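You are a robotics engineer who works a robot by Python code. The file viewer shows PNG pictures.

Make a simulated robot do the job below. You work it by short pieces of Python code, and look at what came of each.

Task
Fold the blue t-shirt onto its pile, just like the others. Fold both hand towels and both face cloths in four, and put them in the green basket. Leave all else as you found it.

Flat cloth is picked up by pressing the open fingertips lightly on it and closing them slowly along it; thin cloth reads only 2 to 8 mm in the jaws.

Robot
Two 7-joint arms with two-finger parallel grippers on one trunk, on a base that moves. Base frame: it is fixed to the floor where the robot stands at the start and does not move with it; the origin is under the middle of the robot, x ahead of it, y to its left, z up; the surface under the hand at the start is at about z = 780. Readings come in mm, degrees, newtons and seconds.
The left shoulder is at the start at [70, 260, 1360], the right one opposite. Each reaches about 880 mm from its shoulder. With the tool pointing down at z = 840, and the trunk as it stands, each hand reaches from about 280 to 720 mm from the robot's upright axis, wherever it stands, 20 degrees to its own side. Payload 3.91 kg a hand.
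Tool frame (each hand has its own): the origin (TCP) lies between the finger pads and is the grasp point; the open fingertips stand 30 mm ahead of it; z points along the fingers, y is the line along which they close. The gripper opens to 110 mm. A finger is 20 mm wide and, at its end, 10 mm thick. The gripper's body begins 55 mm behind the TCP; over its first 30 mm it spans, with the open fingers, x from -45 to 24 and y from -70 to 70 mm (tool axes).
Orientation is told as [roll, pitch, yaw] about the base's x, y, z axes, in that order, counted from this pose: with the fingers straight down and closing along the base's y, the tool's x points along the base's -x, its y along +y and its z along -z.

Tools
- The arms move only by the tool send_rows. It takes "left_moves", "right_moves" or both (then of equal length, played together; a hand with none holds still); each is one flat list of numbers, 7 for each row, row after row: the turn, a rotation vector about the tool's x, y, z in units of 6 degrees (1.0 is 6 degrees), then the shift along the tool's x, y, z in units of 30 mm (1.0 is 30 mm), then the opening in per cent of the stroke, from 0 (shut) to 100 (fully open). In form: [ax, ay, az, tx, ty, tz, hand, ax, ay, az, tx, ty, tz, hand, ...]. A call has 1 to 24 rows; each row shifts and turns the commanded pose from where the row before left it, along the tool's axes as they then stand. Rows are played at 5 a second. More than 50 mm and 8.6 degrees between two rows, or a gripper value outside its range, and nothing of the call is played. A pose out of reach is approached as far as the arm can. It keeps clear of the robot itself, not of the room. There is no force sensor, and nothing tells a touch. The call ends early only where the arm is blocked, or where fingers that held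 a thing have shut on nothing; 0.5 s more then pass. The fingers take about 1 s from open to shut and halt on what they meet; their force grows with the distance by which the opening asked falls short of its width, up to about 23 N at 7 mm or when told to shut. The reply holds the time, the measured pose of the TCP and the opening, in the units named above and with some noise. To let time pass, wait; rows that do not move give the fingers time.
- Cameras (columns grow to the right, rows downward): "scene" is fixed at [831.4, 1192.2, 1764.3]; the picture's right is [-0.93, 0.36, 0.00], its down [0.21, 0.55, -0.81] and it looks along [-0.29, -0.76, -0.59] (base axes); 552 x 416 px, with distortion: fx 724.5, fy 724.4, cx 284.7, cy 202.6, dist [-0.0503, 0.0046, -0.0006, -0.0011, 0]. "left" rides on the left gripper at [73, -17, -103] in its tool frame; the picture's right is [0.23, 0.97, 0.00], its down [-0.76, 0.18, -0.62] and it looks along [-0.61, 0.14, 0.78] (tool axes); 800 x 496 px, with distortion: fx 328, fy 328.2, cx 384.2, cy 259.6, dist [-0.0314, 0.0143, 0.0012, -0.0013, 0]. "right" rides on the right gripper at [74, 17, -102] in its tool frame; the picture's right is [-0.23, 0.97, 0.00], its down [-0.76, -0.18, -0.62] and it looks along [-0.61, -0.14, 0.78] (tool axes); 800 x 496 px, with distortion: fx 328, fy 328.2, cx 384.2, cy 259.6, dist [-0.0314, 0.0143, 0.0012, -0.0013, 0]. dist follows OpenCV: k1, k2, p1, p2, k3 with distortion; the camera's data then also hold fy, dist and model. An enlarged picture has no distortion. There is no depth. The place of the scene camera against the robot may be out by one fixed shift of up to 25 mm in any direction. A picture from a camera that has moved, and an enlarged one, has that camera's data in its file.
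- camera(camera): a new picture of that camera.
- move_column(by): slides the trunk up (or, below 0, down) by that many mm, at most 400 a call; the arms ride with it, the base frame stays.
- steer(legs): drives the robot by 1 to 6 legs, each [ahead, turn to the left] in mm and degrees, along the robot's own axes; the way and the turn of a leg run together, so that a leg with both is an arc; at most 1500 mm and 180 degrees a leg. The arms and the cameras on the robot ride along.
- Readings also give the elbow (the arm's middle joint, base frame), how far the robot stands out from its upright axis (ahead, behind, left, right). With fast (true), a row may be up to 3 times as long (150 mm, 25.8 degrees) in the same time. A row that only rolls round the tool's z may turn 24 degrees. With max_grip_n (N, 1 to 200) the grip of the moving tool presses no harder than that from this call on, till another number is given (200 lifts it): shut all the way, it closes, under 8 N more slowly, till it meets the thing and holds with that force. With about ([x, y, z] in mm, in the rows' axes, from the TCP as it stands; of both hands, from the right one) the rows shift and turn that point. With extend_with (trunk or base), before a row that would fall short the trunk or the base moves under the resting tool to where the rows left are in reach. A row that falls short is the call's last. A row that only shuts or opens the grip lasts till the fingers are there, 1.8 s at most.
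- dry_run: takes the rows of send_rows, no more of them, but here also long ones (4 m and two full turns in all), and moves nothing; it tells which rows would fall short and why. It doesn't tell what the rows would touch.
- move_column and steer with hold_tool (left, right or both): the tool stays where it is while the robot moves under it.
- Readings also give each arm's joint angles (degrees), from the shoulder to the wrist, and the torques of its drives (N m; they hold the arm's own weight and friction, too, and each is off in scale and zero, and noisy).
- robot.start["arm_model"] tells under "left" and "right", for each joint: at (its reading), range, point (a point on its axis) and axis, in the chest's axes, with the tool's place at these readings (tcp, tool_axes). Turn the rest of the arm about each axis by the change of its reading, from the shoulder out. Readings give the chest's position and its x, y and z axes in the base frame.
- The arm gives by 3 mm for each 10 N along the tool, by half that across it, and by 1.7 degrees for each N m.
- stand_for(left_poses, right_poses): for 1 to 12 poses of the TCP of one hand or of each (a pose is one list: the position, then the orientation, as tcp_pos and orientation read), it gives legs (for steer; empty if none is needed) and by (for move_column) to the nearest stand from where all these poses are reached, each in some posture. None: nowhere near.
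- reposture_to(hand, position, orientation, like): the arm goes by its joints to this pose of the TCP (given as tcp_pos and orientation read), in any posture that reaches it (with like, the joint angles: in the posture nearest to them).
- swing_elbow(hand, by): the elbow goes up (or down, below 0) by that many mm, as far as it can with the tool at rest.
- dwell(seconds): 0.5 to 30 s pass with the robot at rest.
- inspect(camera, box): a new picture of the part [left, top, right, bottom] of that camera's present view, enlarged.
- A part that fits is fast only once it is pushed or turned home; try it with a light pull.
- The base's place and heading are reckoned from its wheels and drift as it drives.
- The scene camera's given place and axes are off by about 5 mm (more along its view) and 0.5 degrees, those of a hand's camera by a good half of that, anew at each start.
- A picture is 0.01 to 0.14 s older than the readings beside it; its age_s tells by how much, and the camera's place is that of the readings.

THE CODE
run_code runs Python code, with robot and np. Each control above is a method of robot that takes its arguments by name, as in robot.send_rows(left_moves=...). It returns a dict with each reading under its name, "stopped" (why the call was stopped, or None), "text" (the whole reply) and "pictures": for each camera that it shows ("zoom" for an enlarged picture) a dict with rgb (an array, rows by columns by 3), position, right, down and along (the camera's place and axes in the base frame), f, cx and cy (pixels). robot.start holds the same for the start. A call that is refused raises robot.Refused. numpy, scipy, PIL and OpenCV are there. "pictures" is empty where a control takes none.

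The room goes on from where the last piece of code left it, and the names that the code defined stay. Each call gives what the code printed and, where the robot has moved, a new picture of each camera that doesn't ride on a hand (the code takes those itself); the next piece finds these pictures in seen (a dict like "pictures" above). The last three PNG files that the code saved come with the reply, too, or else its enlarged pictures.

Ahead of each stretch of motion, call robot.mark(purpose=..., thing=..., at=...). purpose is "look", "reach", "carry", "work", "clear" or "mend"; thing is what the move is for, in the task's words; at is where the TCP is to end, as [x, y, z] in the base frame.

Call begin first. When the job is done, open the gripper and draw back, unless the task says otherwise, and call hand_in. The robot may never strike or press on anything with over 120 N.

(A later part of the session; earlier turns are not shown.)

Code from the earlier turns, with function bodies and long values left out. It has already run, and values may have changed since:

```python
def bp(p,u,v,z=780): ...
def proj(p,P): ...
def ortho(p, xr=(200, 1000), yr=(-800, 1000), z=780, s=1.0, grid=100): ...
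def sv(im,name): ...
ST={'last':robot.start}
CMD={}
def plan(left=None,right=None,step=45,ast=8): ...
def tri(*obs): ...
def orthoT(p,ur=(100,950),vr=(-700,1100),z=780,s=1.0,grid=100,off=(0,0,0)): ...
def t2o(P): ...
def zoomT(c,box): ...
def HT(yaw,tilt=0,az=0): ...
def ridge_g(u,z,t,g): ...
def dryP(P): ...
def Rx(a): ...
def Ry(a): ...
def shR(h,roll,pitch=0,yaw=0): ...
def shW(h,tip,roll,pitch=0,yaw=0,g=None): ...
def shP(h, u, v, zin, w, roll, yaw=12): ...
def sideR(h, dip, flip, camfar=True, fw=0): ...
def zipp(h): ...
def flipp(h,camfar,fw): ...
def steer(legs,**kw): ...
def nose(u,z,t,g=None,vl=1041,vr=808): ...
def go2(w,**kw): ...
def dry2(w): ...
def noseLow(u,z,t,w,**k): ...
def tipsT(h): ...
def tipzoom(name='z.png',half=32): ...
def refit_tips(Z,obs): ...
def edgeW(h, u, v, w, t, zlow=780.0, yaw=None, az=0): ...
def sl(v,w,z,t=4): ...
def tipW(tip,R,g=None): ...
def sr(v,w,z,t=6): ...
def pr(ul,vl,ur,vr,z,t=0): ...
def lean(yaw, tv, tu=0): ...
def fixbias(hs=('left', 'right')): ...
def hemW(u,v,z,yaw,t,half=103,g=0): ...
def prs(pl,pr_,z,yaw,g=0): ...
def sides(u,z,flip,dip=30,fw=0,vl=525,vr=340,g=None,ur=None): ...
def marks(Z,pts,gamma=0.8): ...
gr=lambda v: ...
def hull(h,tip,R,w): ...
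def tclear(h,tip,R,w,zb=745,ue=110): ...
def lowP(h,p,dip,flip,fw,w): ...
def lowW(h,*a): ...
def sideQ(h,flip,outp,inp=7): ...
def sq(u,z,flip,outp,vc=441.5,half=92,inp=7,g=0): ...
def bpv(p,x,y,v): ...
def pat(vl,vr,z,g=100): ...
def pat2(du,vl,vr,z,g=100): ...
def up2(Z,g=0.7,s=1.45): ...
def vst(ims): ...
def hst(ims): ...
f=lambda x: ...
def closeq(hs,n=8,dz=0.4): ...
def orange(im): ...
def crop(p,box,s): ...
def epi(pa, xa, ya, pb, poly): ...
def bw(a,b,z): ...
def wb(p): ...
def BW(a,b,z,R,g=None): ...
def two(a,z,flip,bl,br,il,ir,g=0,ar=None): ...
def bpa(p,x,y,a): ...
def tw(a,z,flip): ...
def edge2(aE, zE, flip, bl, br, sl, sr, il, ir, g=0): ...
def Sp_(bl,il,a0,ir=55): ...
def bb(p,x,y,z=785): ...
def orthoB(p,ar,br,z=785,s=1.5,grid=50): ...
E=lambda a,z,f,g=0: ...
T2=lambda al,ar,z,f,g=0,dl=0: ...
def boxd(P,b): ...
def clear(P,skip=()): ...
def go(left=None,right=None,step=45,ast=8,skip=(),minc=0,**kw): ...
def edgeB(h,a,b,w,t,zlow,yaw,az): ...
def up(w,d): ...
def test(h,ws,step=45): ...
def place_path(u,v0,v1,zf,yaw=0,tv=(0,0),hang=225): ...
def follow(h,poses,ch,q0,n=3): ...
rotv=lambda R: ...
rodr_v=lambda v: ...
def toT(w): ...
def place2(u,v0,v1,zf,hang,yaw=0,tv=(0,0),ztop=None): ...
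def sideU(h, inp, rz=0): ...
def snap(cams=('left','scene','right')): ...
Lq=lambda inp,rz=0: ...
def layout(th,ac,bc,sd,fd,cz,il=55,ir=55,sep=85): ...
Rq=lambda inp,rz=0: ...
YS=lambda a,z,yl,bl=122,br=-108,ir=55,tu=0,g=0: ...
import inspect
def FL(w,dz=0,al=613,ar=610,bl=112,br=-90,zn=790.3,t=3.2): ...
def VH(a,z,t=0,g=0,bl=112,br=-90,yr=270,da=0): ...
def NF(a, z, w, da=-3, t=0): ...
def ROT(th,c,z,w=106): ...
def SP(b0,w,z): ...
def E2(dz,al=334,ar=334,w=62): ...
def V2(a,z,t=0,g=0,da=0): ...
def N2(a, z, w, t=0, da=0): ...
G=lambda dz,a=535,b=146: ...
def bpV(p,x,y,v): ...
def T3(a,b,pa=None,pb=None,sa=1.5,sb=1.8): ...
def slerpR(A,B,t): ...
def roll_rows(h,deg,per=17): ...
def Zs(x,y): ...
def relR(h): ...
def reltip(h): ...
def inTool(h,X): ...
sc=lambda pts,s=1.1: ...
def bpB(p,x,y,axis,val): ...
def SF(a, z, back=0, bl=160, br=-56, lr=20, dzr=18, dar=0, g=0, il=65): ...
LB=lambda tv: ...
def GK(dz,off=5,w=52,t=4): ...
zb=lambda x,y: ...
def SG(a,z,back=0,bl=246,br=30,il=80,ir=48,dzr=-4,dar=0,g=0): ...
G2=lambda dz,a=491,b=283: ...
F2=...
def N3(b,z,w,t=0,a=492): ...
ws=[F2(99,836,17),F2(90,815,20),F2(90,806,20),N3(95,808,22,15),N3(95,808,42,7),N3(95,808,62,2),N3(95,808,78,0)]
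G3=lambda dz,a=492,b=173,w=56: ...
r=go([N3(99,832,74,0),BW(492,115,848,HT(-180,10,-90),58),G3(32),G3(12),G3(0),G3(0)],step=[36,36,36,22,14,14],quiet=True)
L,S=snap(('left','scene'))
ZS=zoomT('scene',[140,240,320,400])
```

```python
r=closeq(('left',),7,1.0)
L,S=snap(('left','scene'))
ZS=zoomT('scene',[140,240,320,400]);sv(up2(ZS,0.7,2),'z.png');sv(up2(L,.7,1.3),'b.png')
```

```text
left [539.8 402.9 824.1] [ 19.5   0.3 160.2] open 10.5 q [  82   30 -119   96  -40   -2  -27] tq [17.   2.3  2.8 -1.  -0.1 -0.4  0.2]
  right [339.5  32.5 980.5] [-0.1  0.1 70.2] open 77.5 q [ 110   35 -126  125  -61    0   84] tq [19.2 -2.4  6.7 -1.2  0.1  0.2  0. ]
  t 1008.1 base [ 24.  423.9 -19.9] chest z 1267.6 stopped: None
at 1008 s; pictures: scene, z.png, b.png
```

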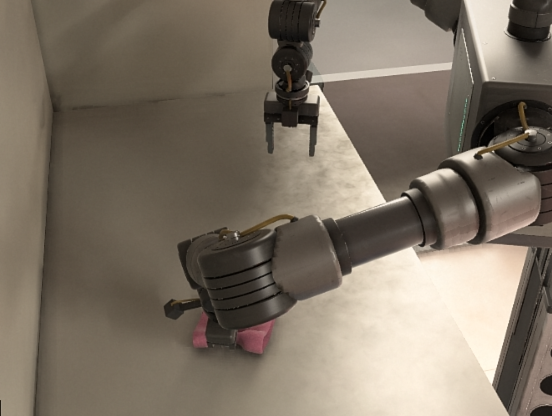

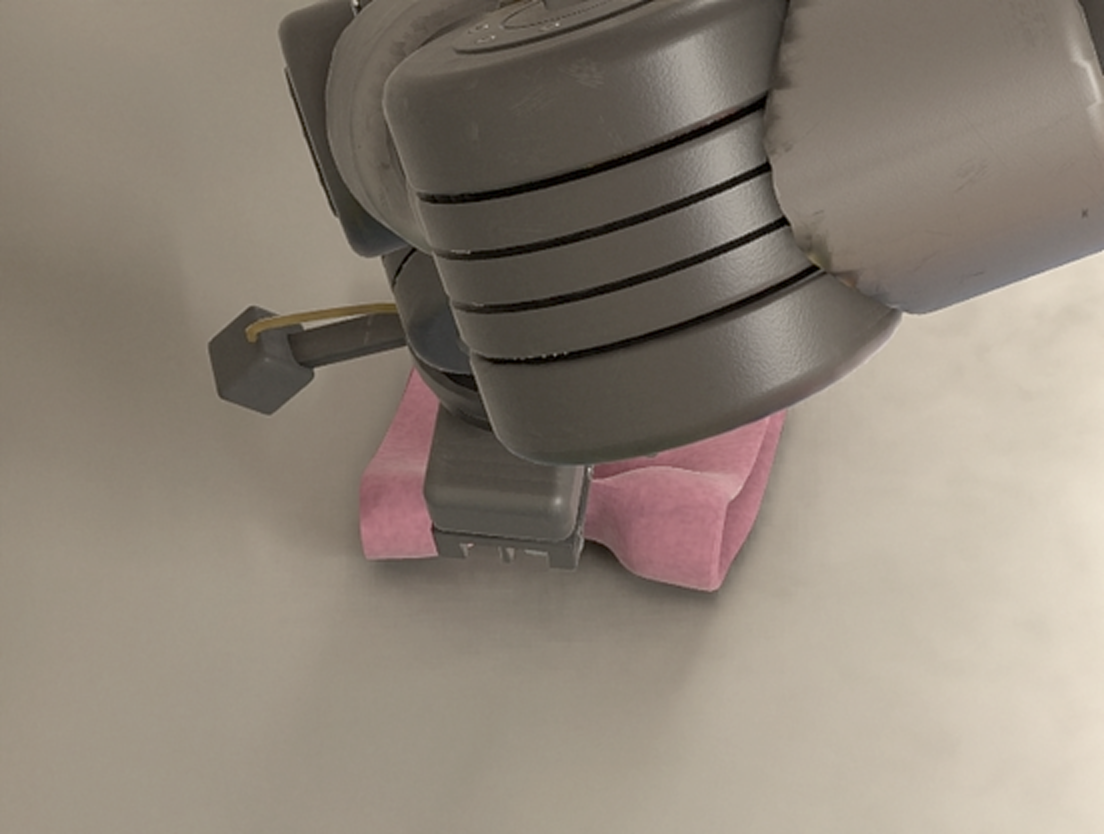

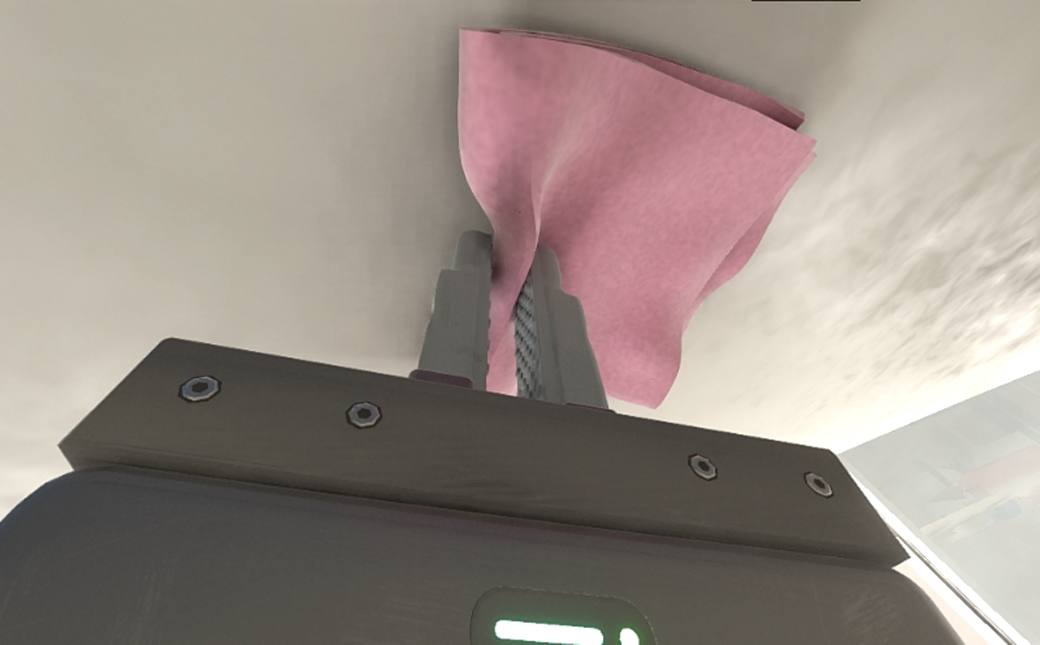

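```python
robot.mark(purpose='carry',thing='pink face cloth',at=t2o([675,865,875]).tolist())
r=go([BW(492,143,840,HT(-180,17,-90),0),BW(495,145,925,HT(-175,13,-90)),tipW([570,490,1000],HT(-188,10,-98))],step=42)
L,S=snap(('left','scene'))
ZS=zoomT('scene',[120,210,300,390]);sv(up2(ZS,0.7,2),'z.png');sv(up2(L,.7,1.3),'b.png')
```

```text
left [ 570.5  495.2 1029.1] [ 10.1   0.1 172.1] open 9.9 q [ 109   42 -115  115  -64    9   -6] tq [17.9 -3.2  4.4 -2.3  0.2 -0.3  0.3]
  right [340.   32.  980.2] [-0.1  0.1 70.2] open 77.5 q [ 110   35 -126  125  -61    0   84] tq [18.4 -2.8  7.  -1.6  0.2  0.2 -0.1]
  t 1010.5 base [ 24.  423.9 -19.9] chest z 1265.4 stopped: None
at 1015 s; pictures: scene, z.png, b.png
```

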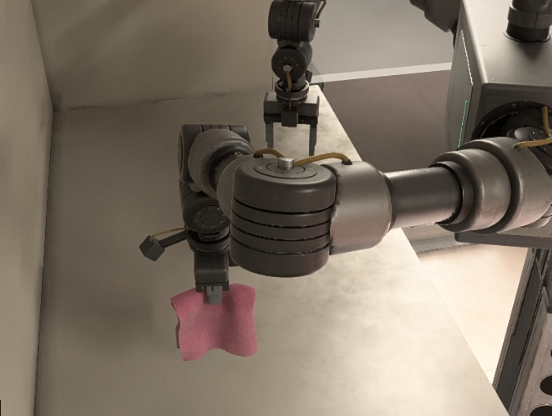

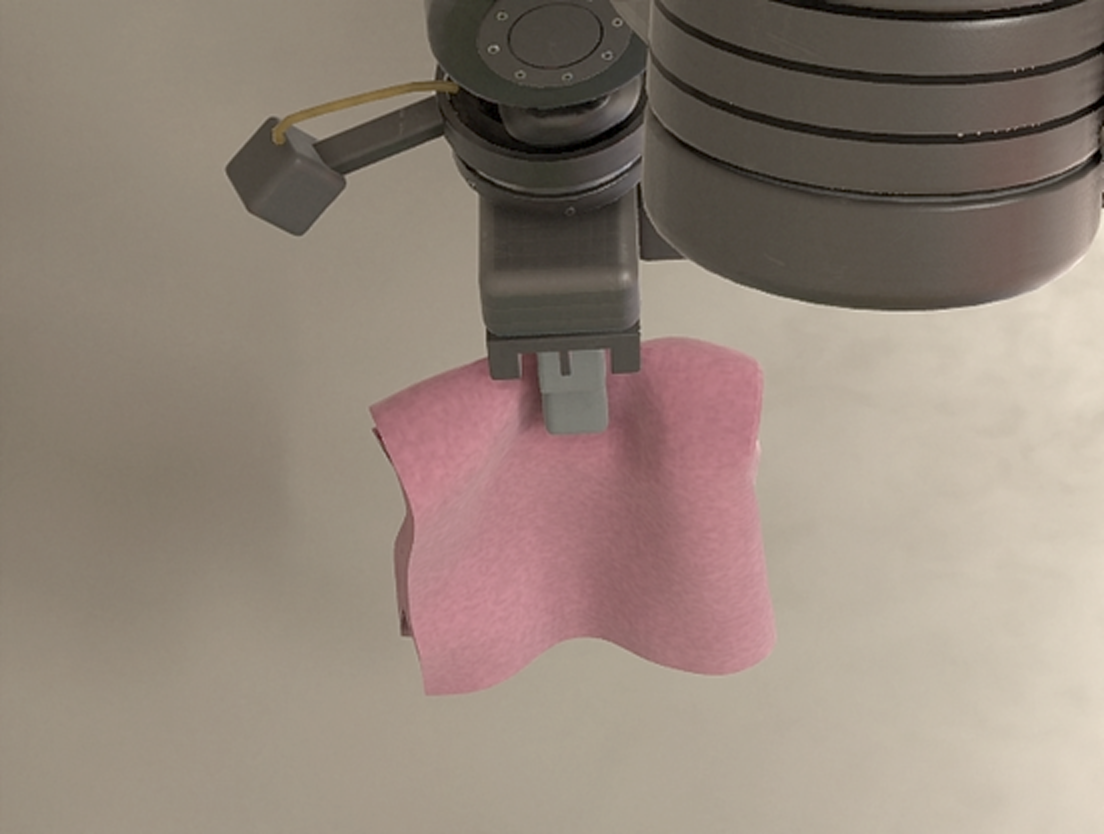

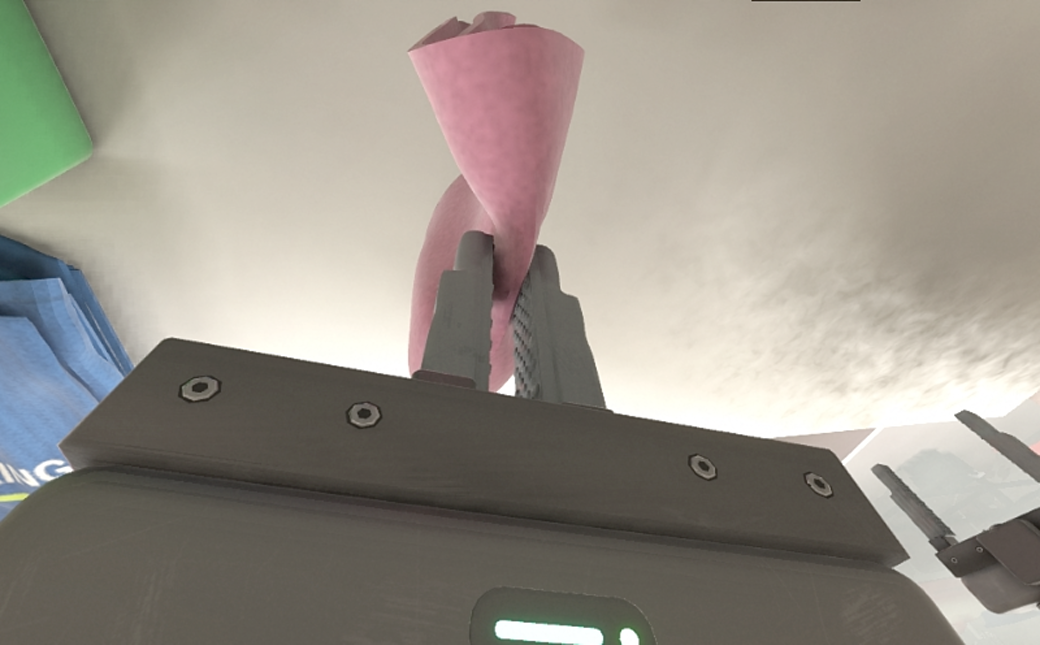

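```python
print(bpV(ZS,425/2,695/2,505),bpV(ZS,720/2,673/2,510),bpV(ZS,580/2,637/2,480))
ws=[tipW([630,650,1018],LB(-14)),tipW([668,775,1012],LB(-20)),tipW([672,790,950],LB(-24)),tipW([672,797,905],LB(-25))]
end=[tipW([672,822,886],LB(-25)),tipW([672,850,868],LB(-24)),tipW([672,872,852],LB(-22))]
print(test('left',ws+end,36))
r=go(ws+end[:1],step=[45,42,32,24,16],skip=('basket',))
L=snap(('left',))[0];sv(up2(L,.8,1.6),'b.png')
```

```text
[632. 505. 884.] [528. 510. 875.] [574. 480. 873.]
ok
  left [671.2 835.6 912.3] [  24.9   -0.2 -179.8] open 9.5 q [  94   70 -125   66  -52   37  -67] tq [13.9 -1.7  3.6 -2.8  0.2  0.1  0.2]
  right [340.   32.5 980.4] [-0.1  0.1 70.2] open 77.5 q [ 110   35 -126  125  -61    0   84] tq [18.7 -2.3  6.4 -1.4  0.1  0.1  0. ]
  t 1018.9 base [ 24.  423.9 -19.9] chest z 1266.8 stopped: None
at 1019 s; pictures: scene, b.png
```

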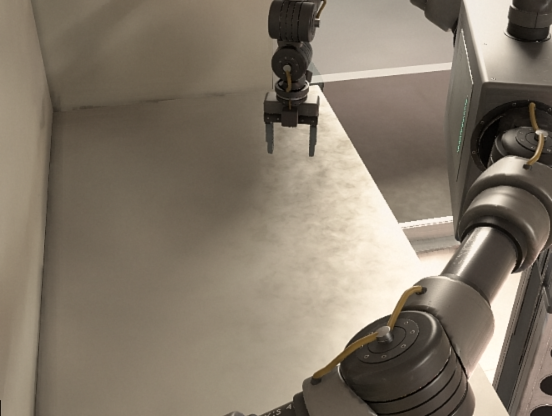

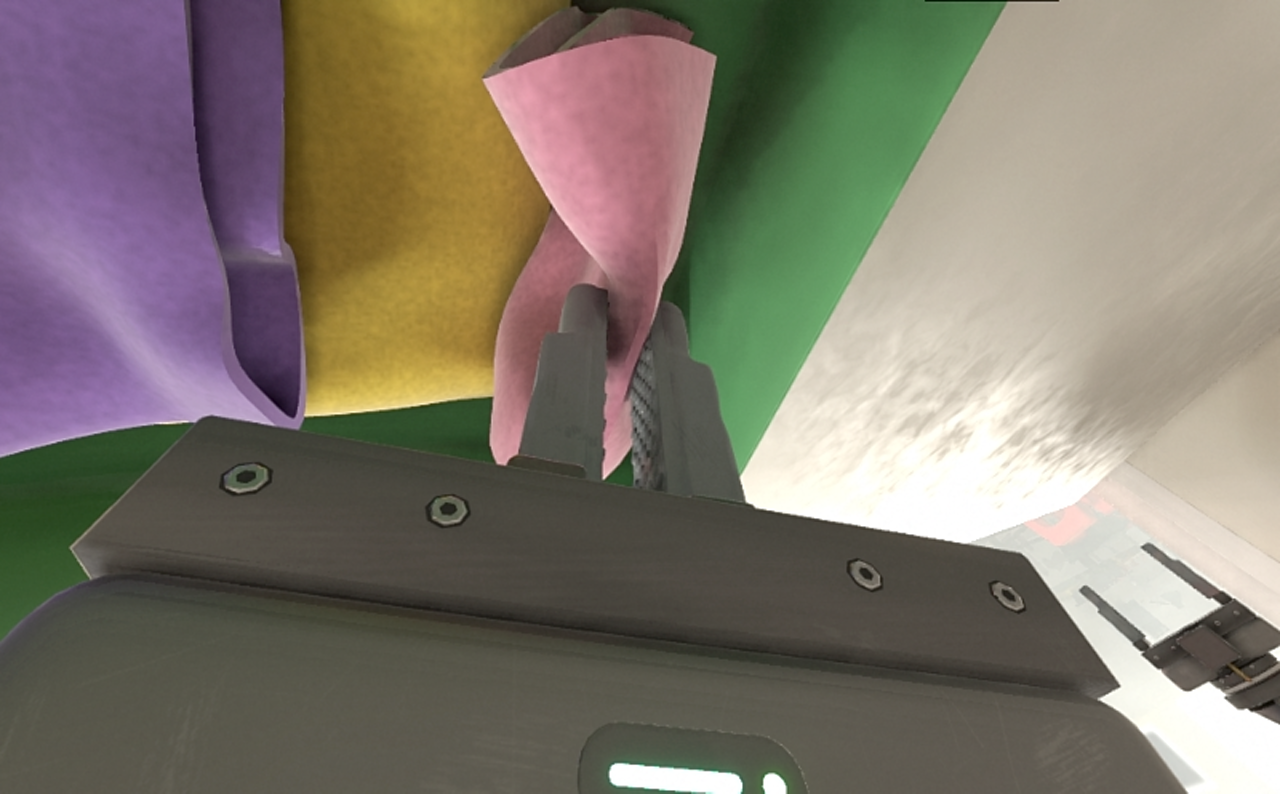

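```python
La=L
r=go([tipW([672,850,880],LB(-25)),tipW([672,874,864],LB(-25))],step=14,skip=('basket',))
L=snap(('left',))[0];sv(up2(L,.8,1.6),'b.png')
```

```text
left [671.1 887.3 890.4] [  25.    -0.2 -179.8] open 9.5 q [  86   67 -124   51  -52   46  -76] tq [13.4  3.   2.5 -3.9  0.2  0.1  0.3]
  right [340.   32.5 980.4] [-0.1  0.1 70.2] open 77.5 q [ 110   35 -126  125  -61    0   84] tq [18.9 -2.4  6.4 -1.5  0.2  0.2  0.1]
  t 1020.7 base [ 24.  423.9 -19.9] chest z 1266.7 stopped: None
at 1022 s; pictures: scene, b.png
```

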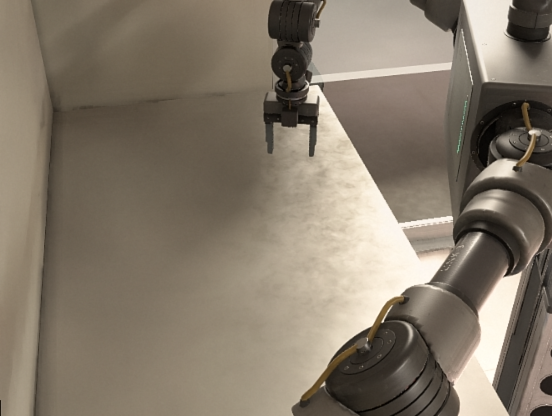

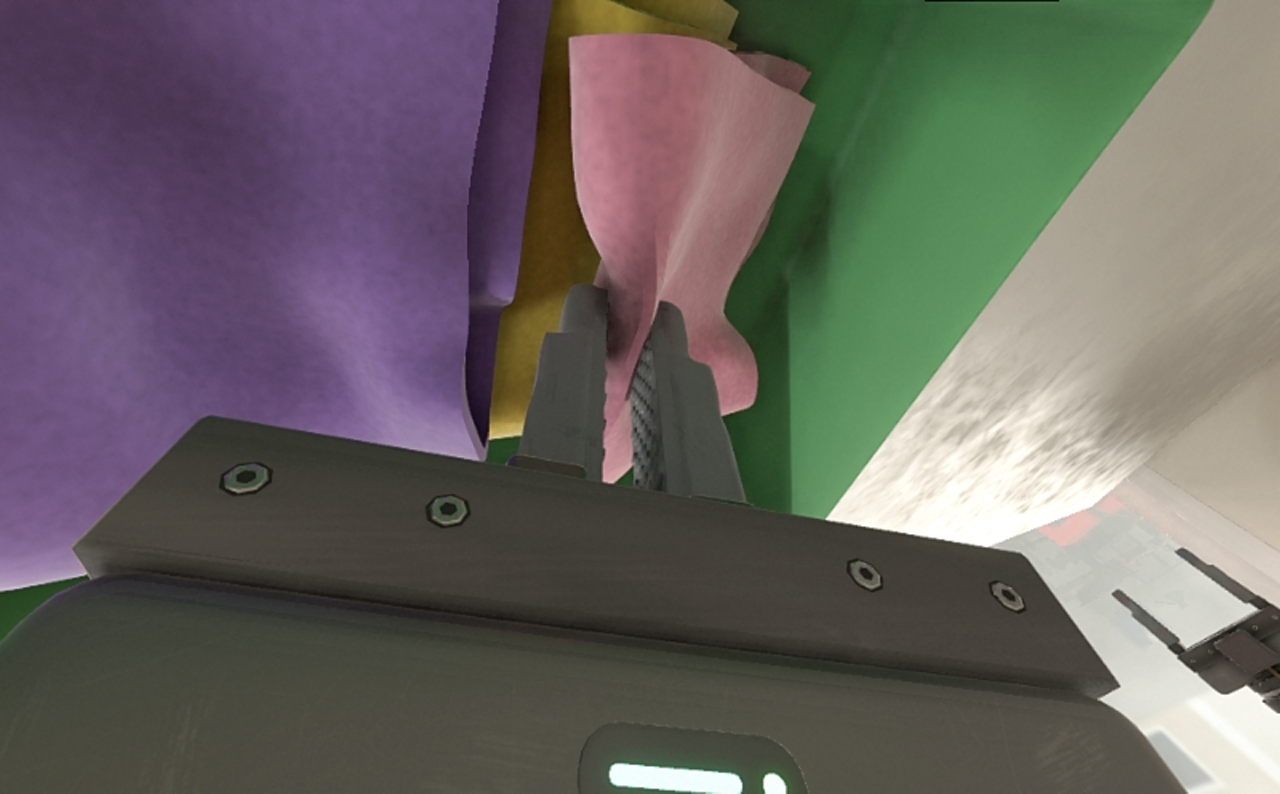

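```python
print(bp(L,815/1.6,103/1.6,815).round(),bp(L,752/1.6,405/1.6,820).round())
r=go([tipW([672,878,845],LB(-22))],step=12,skip=('basket',),quiet=True);print(np.array(r['left_tcp_pos'])-CMD['left'][0])
robot.mark(purpose='clear',thing='pink face cloth',at=t2o([660,870,960]).tolist())
ws=[tipW([672,879,848],LB(-16),20),tipW([672,878,854],LB(-10),34),tipW([672,878,868],LB(-5),46),tipW([670,880,892],LB(0),56),tipW([655,880,940],LB(0),66)]
print(test('left',ws,30))
r=go(ws,step=30,skip=('basket',))
Lb=snap(('left',))[0];sv(up2(Lb,.8,1.6),'b.png')
```

```text
[730. 788. 815.] [592. 750. 820.]
[-0.9  1.2 -0.5]
ok
  left [653.7 880.4 969.6] [   0.     0.1 -179.9] open 72.1 q [ 106   72 -122   77  -75    8  -65] tq [12.2 -8.1  3.9 -2.6  0.  -0.1  0.2]
  right [339.9  32.5 980.4] [-0.1  0.1 70.2] open 77.5 q [ 110   35 -126  125  -61    0   84] tq [19.4 -2.   6.6 -1.   0.1  0.1 -0. ]
  t 1024.3 base [ 24.  423.9 -19.9] chest z 1266.7 stopped: None
at 1024 s; pictures: scene, b.png
```

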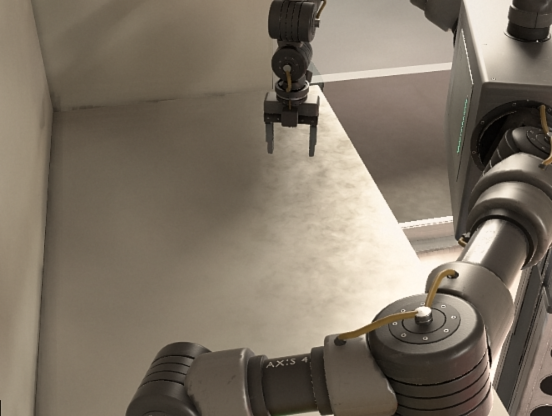

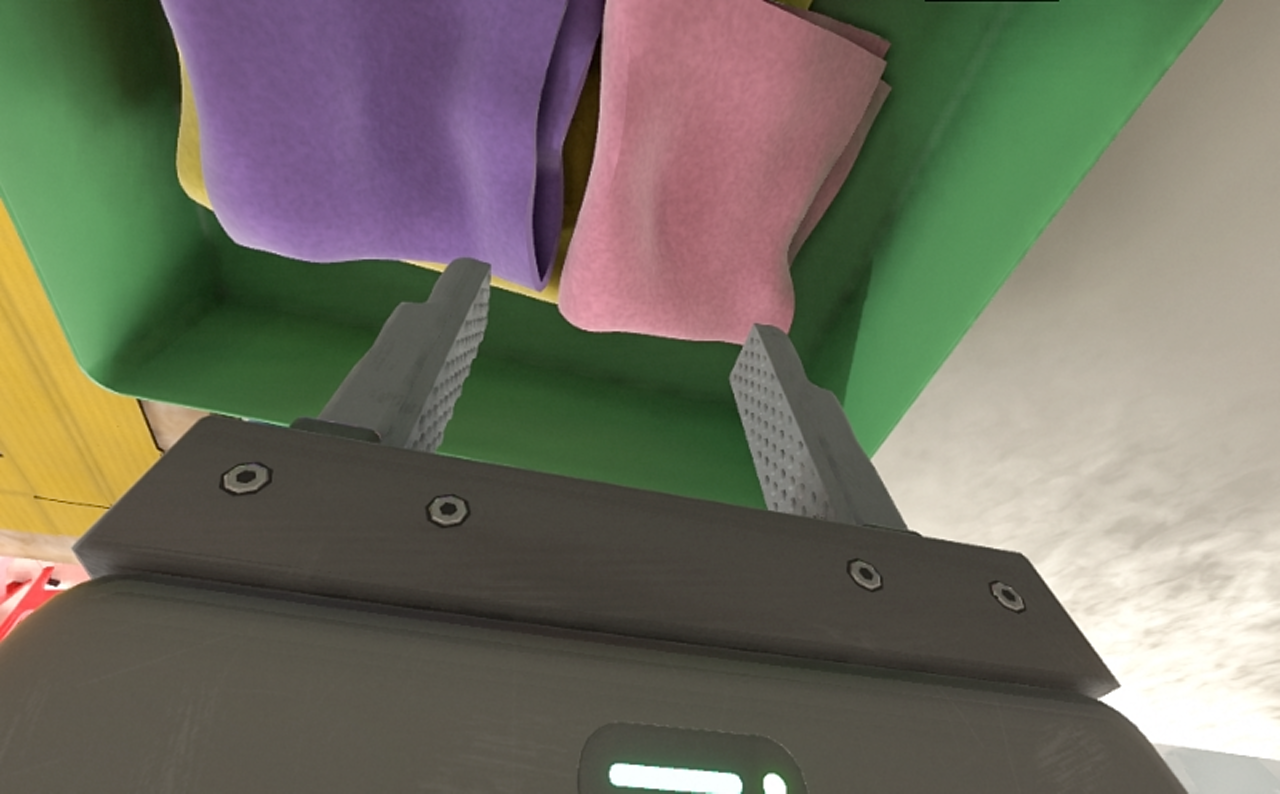

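```python
ws=[tipW([640,830,1000],lean(-180,3,10),85),tipW([620,740,1060],lean(-180,10,24),100)]
print(test('left',ws))
robot.mark(purpose='clear',thing='pink face cloth',at=ws[-1][0].tolist())
r=go(ws,step=45)
Lf=snap(('left',))[0];sv(up2(Lf,.8,1.8)[::-1,::-1].copy(),'b.png')
q=proj(Lf,np.array([[535,729,876],[793,729,876],[793,1099,876],[535,1099,876.]]));print(q)
box=[max(0,int(q[:,0].min())-10),max(0,int(q[:,1].min())-10),min(800,int(q[:,0].max())+10),min(496,int(q[:,1].max())+10)]
Zf=zoomT('left',box);sv(up2(Zf,.8,1.8)[::-1,::-1].copy(),'z.png')
```

```text
ok
  left [ 607.2  735.2 1086.4] [ -10.2   24.1 -179.9] open 110.2 q [ 132   65 -131  128  -84  -14  -10] tq [ 12.3 -13.1   4.2  -2.3  -0.4  -0.5   0.2]
  right [340.   31.7 980. ] [ 0.   0.  70.2] open 77.5 q [ 110   35 -126  125  -61    0   84] tq [19.6 -1.8  6.1 -0.8  0.2  0.2 -0. ]
  t 1025.8 base [ 24.  423.9 -19.9] chest z 1265.4 stopped: None
[[ 383.4  274.3]
 [ 465.7    6.8]
 [  60.3 -122.3]
 [  52.   173.2]]
at 1026 s; pictures: scene, b.png, z.png
```

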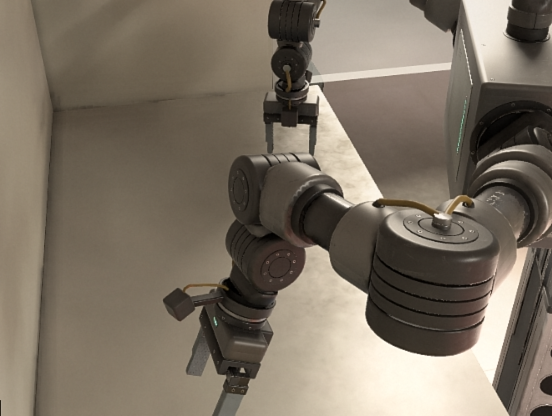

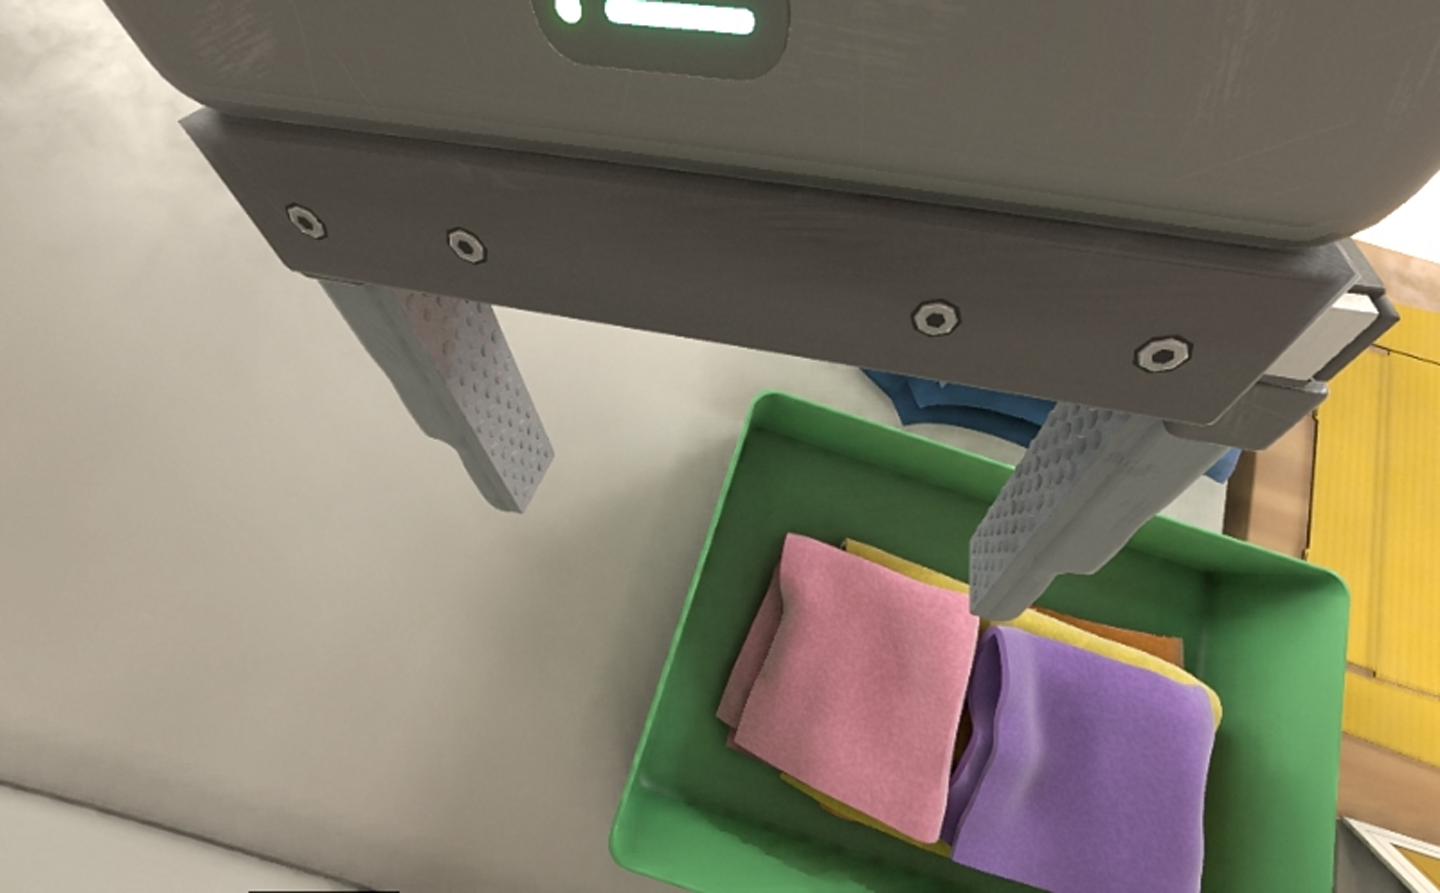

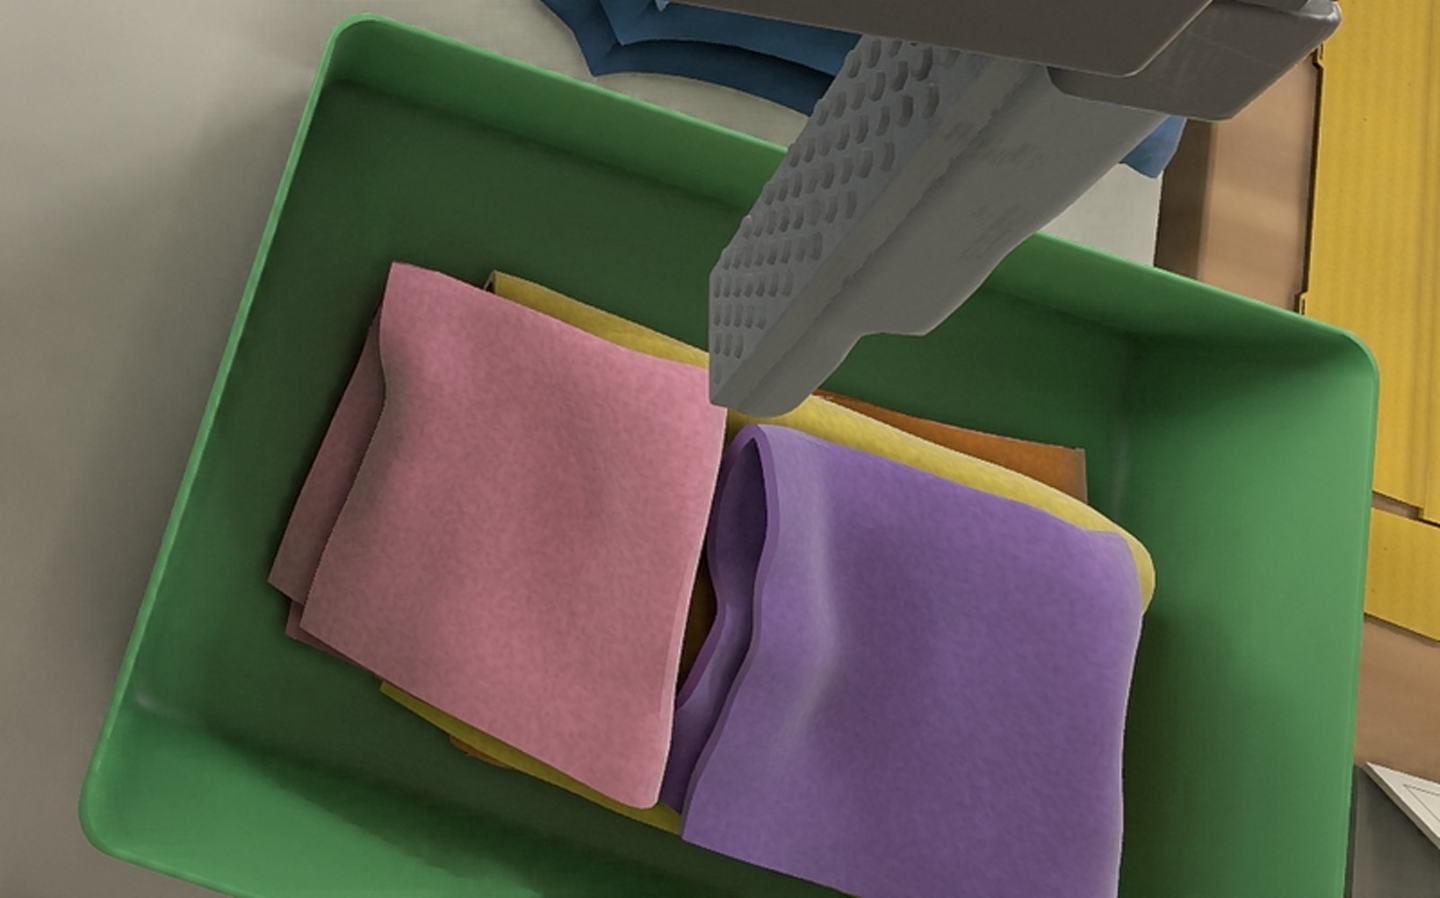

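```python
fz=lambda x,y:((1440-x)/1.8-.5,(898-y)/1.8-.5)
s=1.6
print('pink open far top',tri((Zf,*fz(300,627)),(Lb,886/s,62/s)))
print('pink open far 2nd',tri((Zf,*fz(268,581)),(Lb,891/s,87/s)))
print('pink open near',bp(Zf,*fz(392,263),815).round(),'fold far',bp(Zf,*fz(655,805),845).round(),'fold near',bp(Zf,*fz(728,385),850).round())
print('purple open near',tri((Zf,*fz(757,425)),(Lb,542/s,288/s)))
print('purple fold near',tri((Zf,*fz(1128,535)),(Lb,235/s,240/s)))
print('purple open far',bp(Zf,*fz(682,840),863).round())
sv(orthoB(Lf,(150,750),(380,920),845,1.5),'a.png')
o=ortho if False else None
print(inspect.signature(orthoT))
```

```text
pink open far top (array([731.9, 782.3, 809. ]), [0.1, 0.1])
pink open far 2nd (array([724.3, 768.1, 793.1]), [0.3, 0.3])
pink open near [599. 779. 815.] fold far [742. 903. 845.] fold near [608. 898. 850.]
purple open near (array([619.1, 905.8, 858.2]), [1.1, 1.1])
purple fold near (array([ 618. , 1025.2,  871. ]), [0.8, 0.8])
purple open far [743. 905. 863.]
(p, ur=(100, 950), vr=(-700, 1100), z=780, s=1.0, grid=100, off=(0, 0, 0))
at 1026 s; pictures: a.png
```

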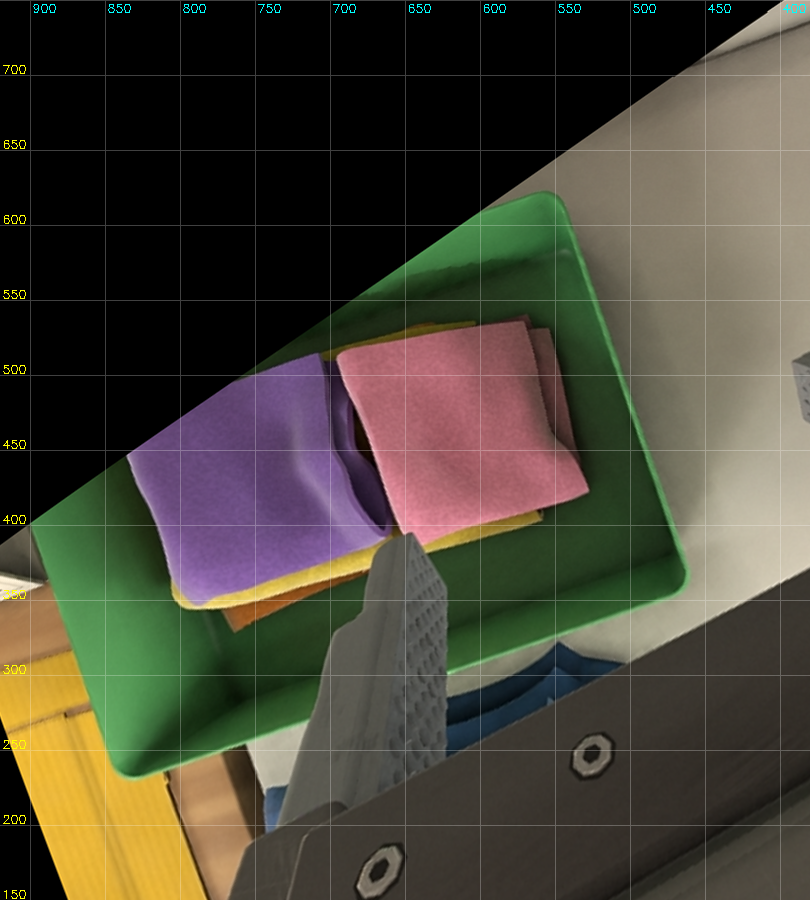

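```python
for tip,Rm in (([480,620,1050],lean(-180,10,5)),([500,600,1040],lean(-180,8,0)),([520,600,1040],lean(-180,8,0))):
    l=[tipW(tip,Rm,100)];rr=[(None,None,100)]
    ok,t=dryP(plan(l,rr));print(tip,ok)
    if ok: break
robot.mark(purpose='clear',thing='green basket',at=l[-1][0].tolist())
r=go(l,rr)
L,S,R=snap()
sv(up2(L,.8,1.8)[::-1,::-1].copy(),'b.png')
sv(orthoT(L,(100,560),(720,1140),855,2,50),'a.png')
```

```text
[480, 620, 1050] True
  left [ 476.9  613.9 1078.9] [ -10.1    5.  -179.9] open 110.2 q [ 132   40 -132  144  -70    9   24] tq [13.2 -7.2  2.4 -3.  -0.6 -0.2  0.2]
  right [340.2  31.5 980.2] [-0.1  0.1 70.2] open 109.5 q [ 110   35 -126  125  -61    0   84] tq [18.9 -2.3  6.6 -1.6  0.1  0.1 -0. ]
  t 1027.9 base [ 24.  423.9 -19.9] chest z 1266.7 stopped: None
at 1028 s; pictures: scene, b.png, a.png
```

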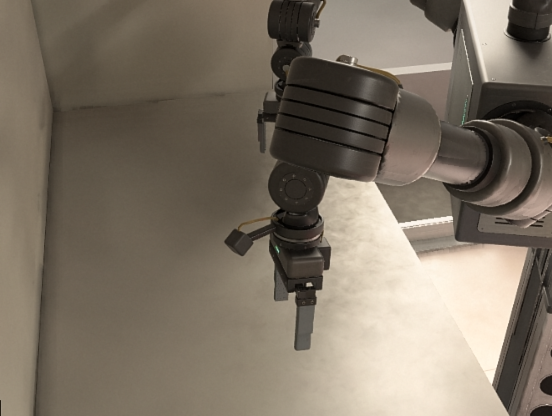

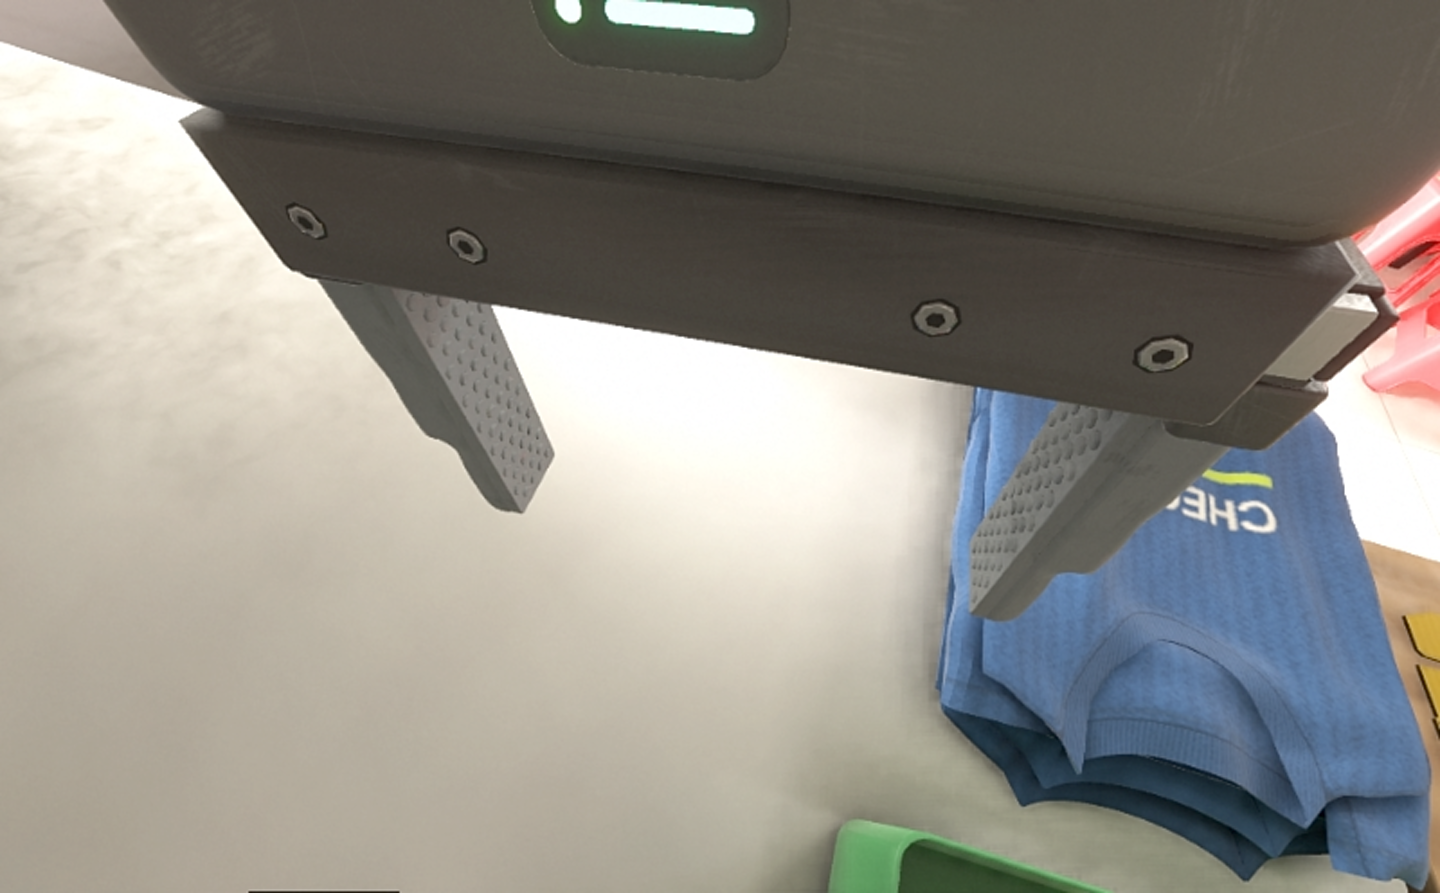

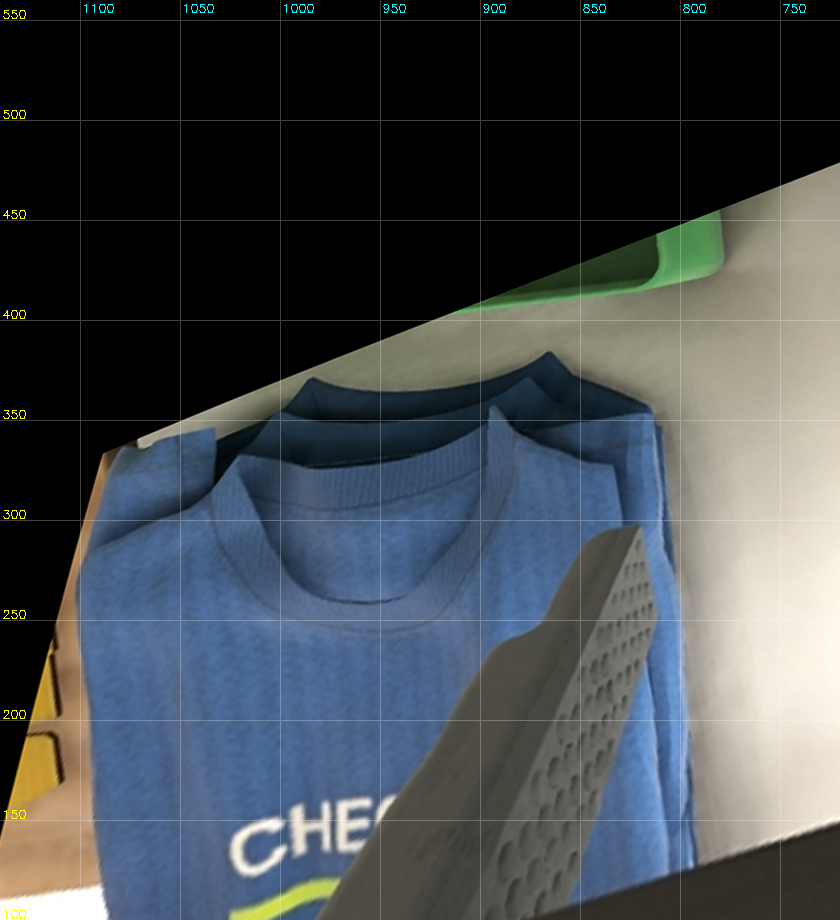

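```python
fl=lambda x,y:((1440-x)/1.8-.5,(893-y)/1.8-.5)
print('basket rim corner',bp(L,*fl(905,843),876).round())
print('pile bottom shirt collar tips',bp(L,*fl(1022,805),790).round(),bp(L,*fl(1248,880),790).round())
print('top shirt collar',bp(L,*fl(1080,772),850).round(),bp(L,*fl(1308,827),850).round(),'side',bp(L,*fl(941,705),830).round())
print(ST['last']['left_opening'],ST['last']['right_opening'])
```

```text
basket rim corner [532. 735. 876.]
pile bottom shirt collar tips [493. 841. 790.] [497. 986. 790.]
top shirt collar [476. 840. 850.] [469. 971. 850.] side [458. 768. 830.]
110.2 109.5
at 1028 s; pictures: none, as the robot has not moved
```

Request:
hand_in()

```text
Handed in.
```

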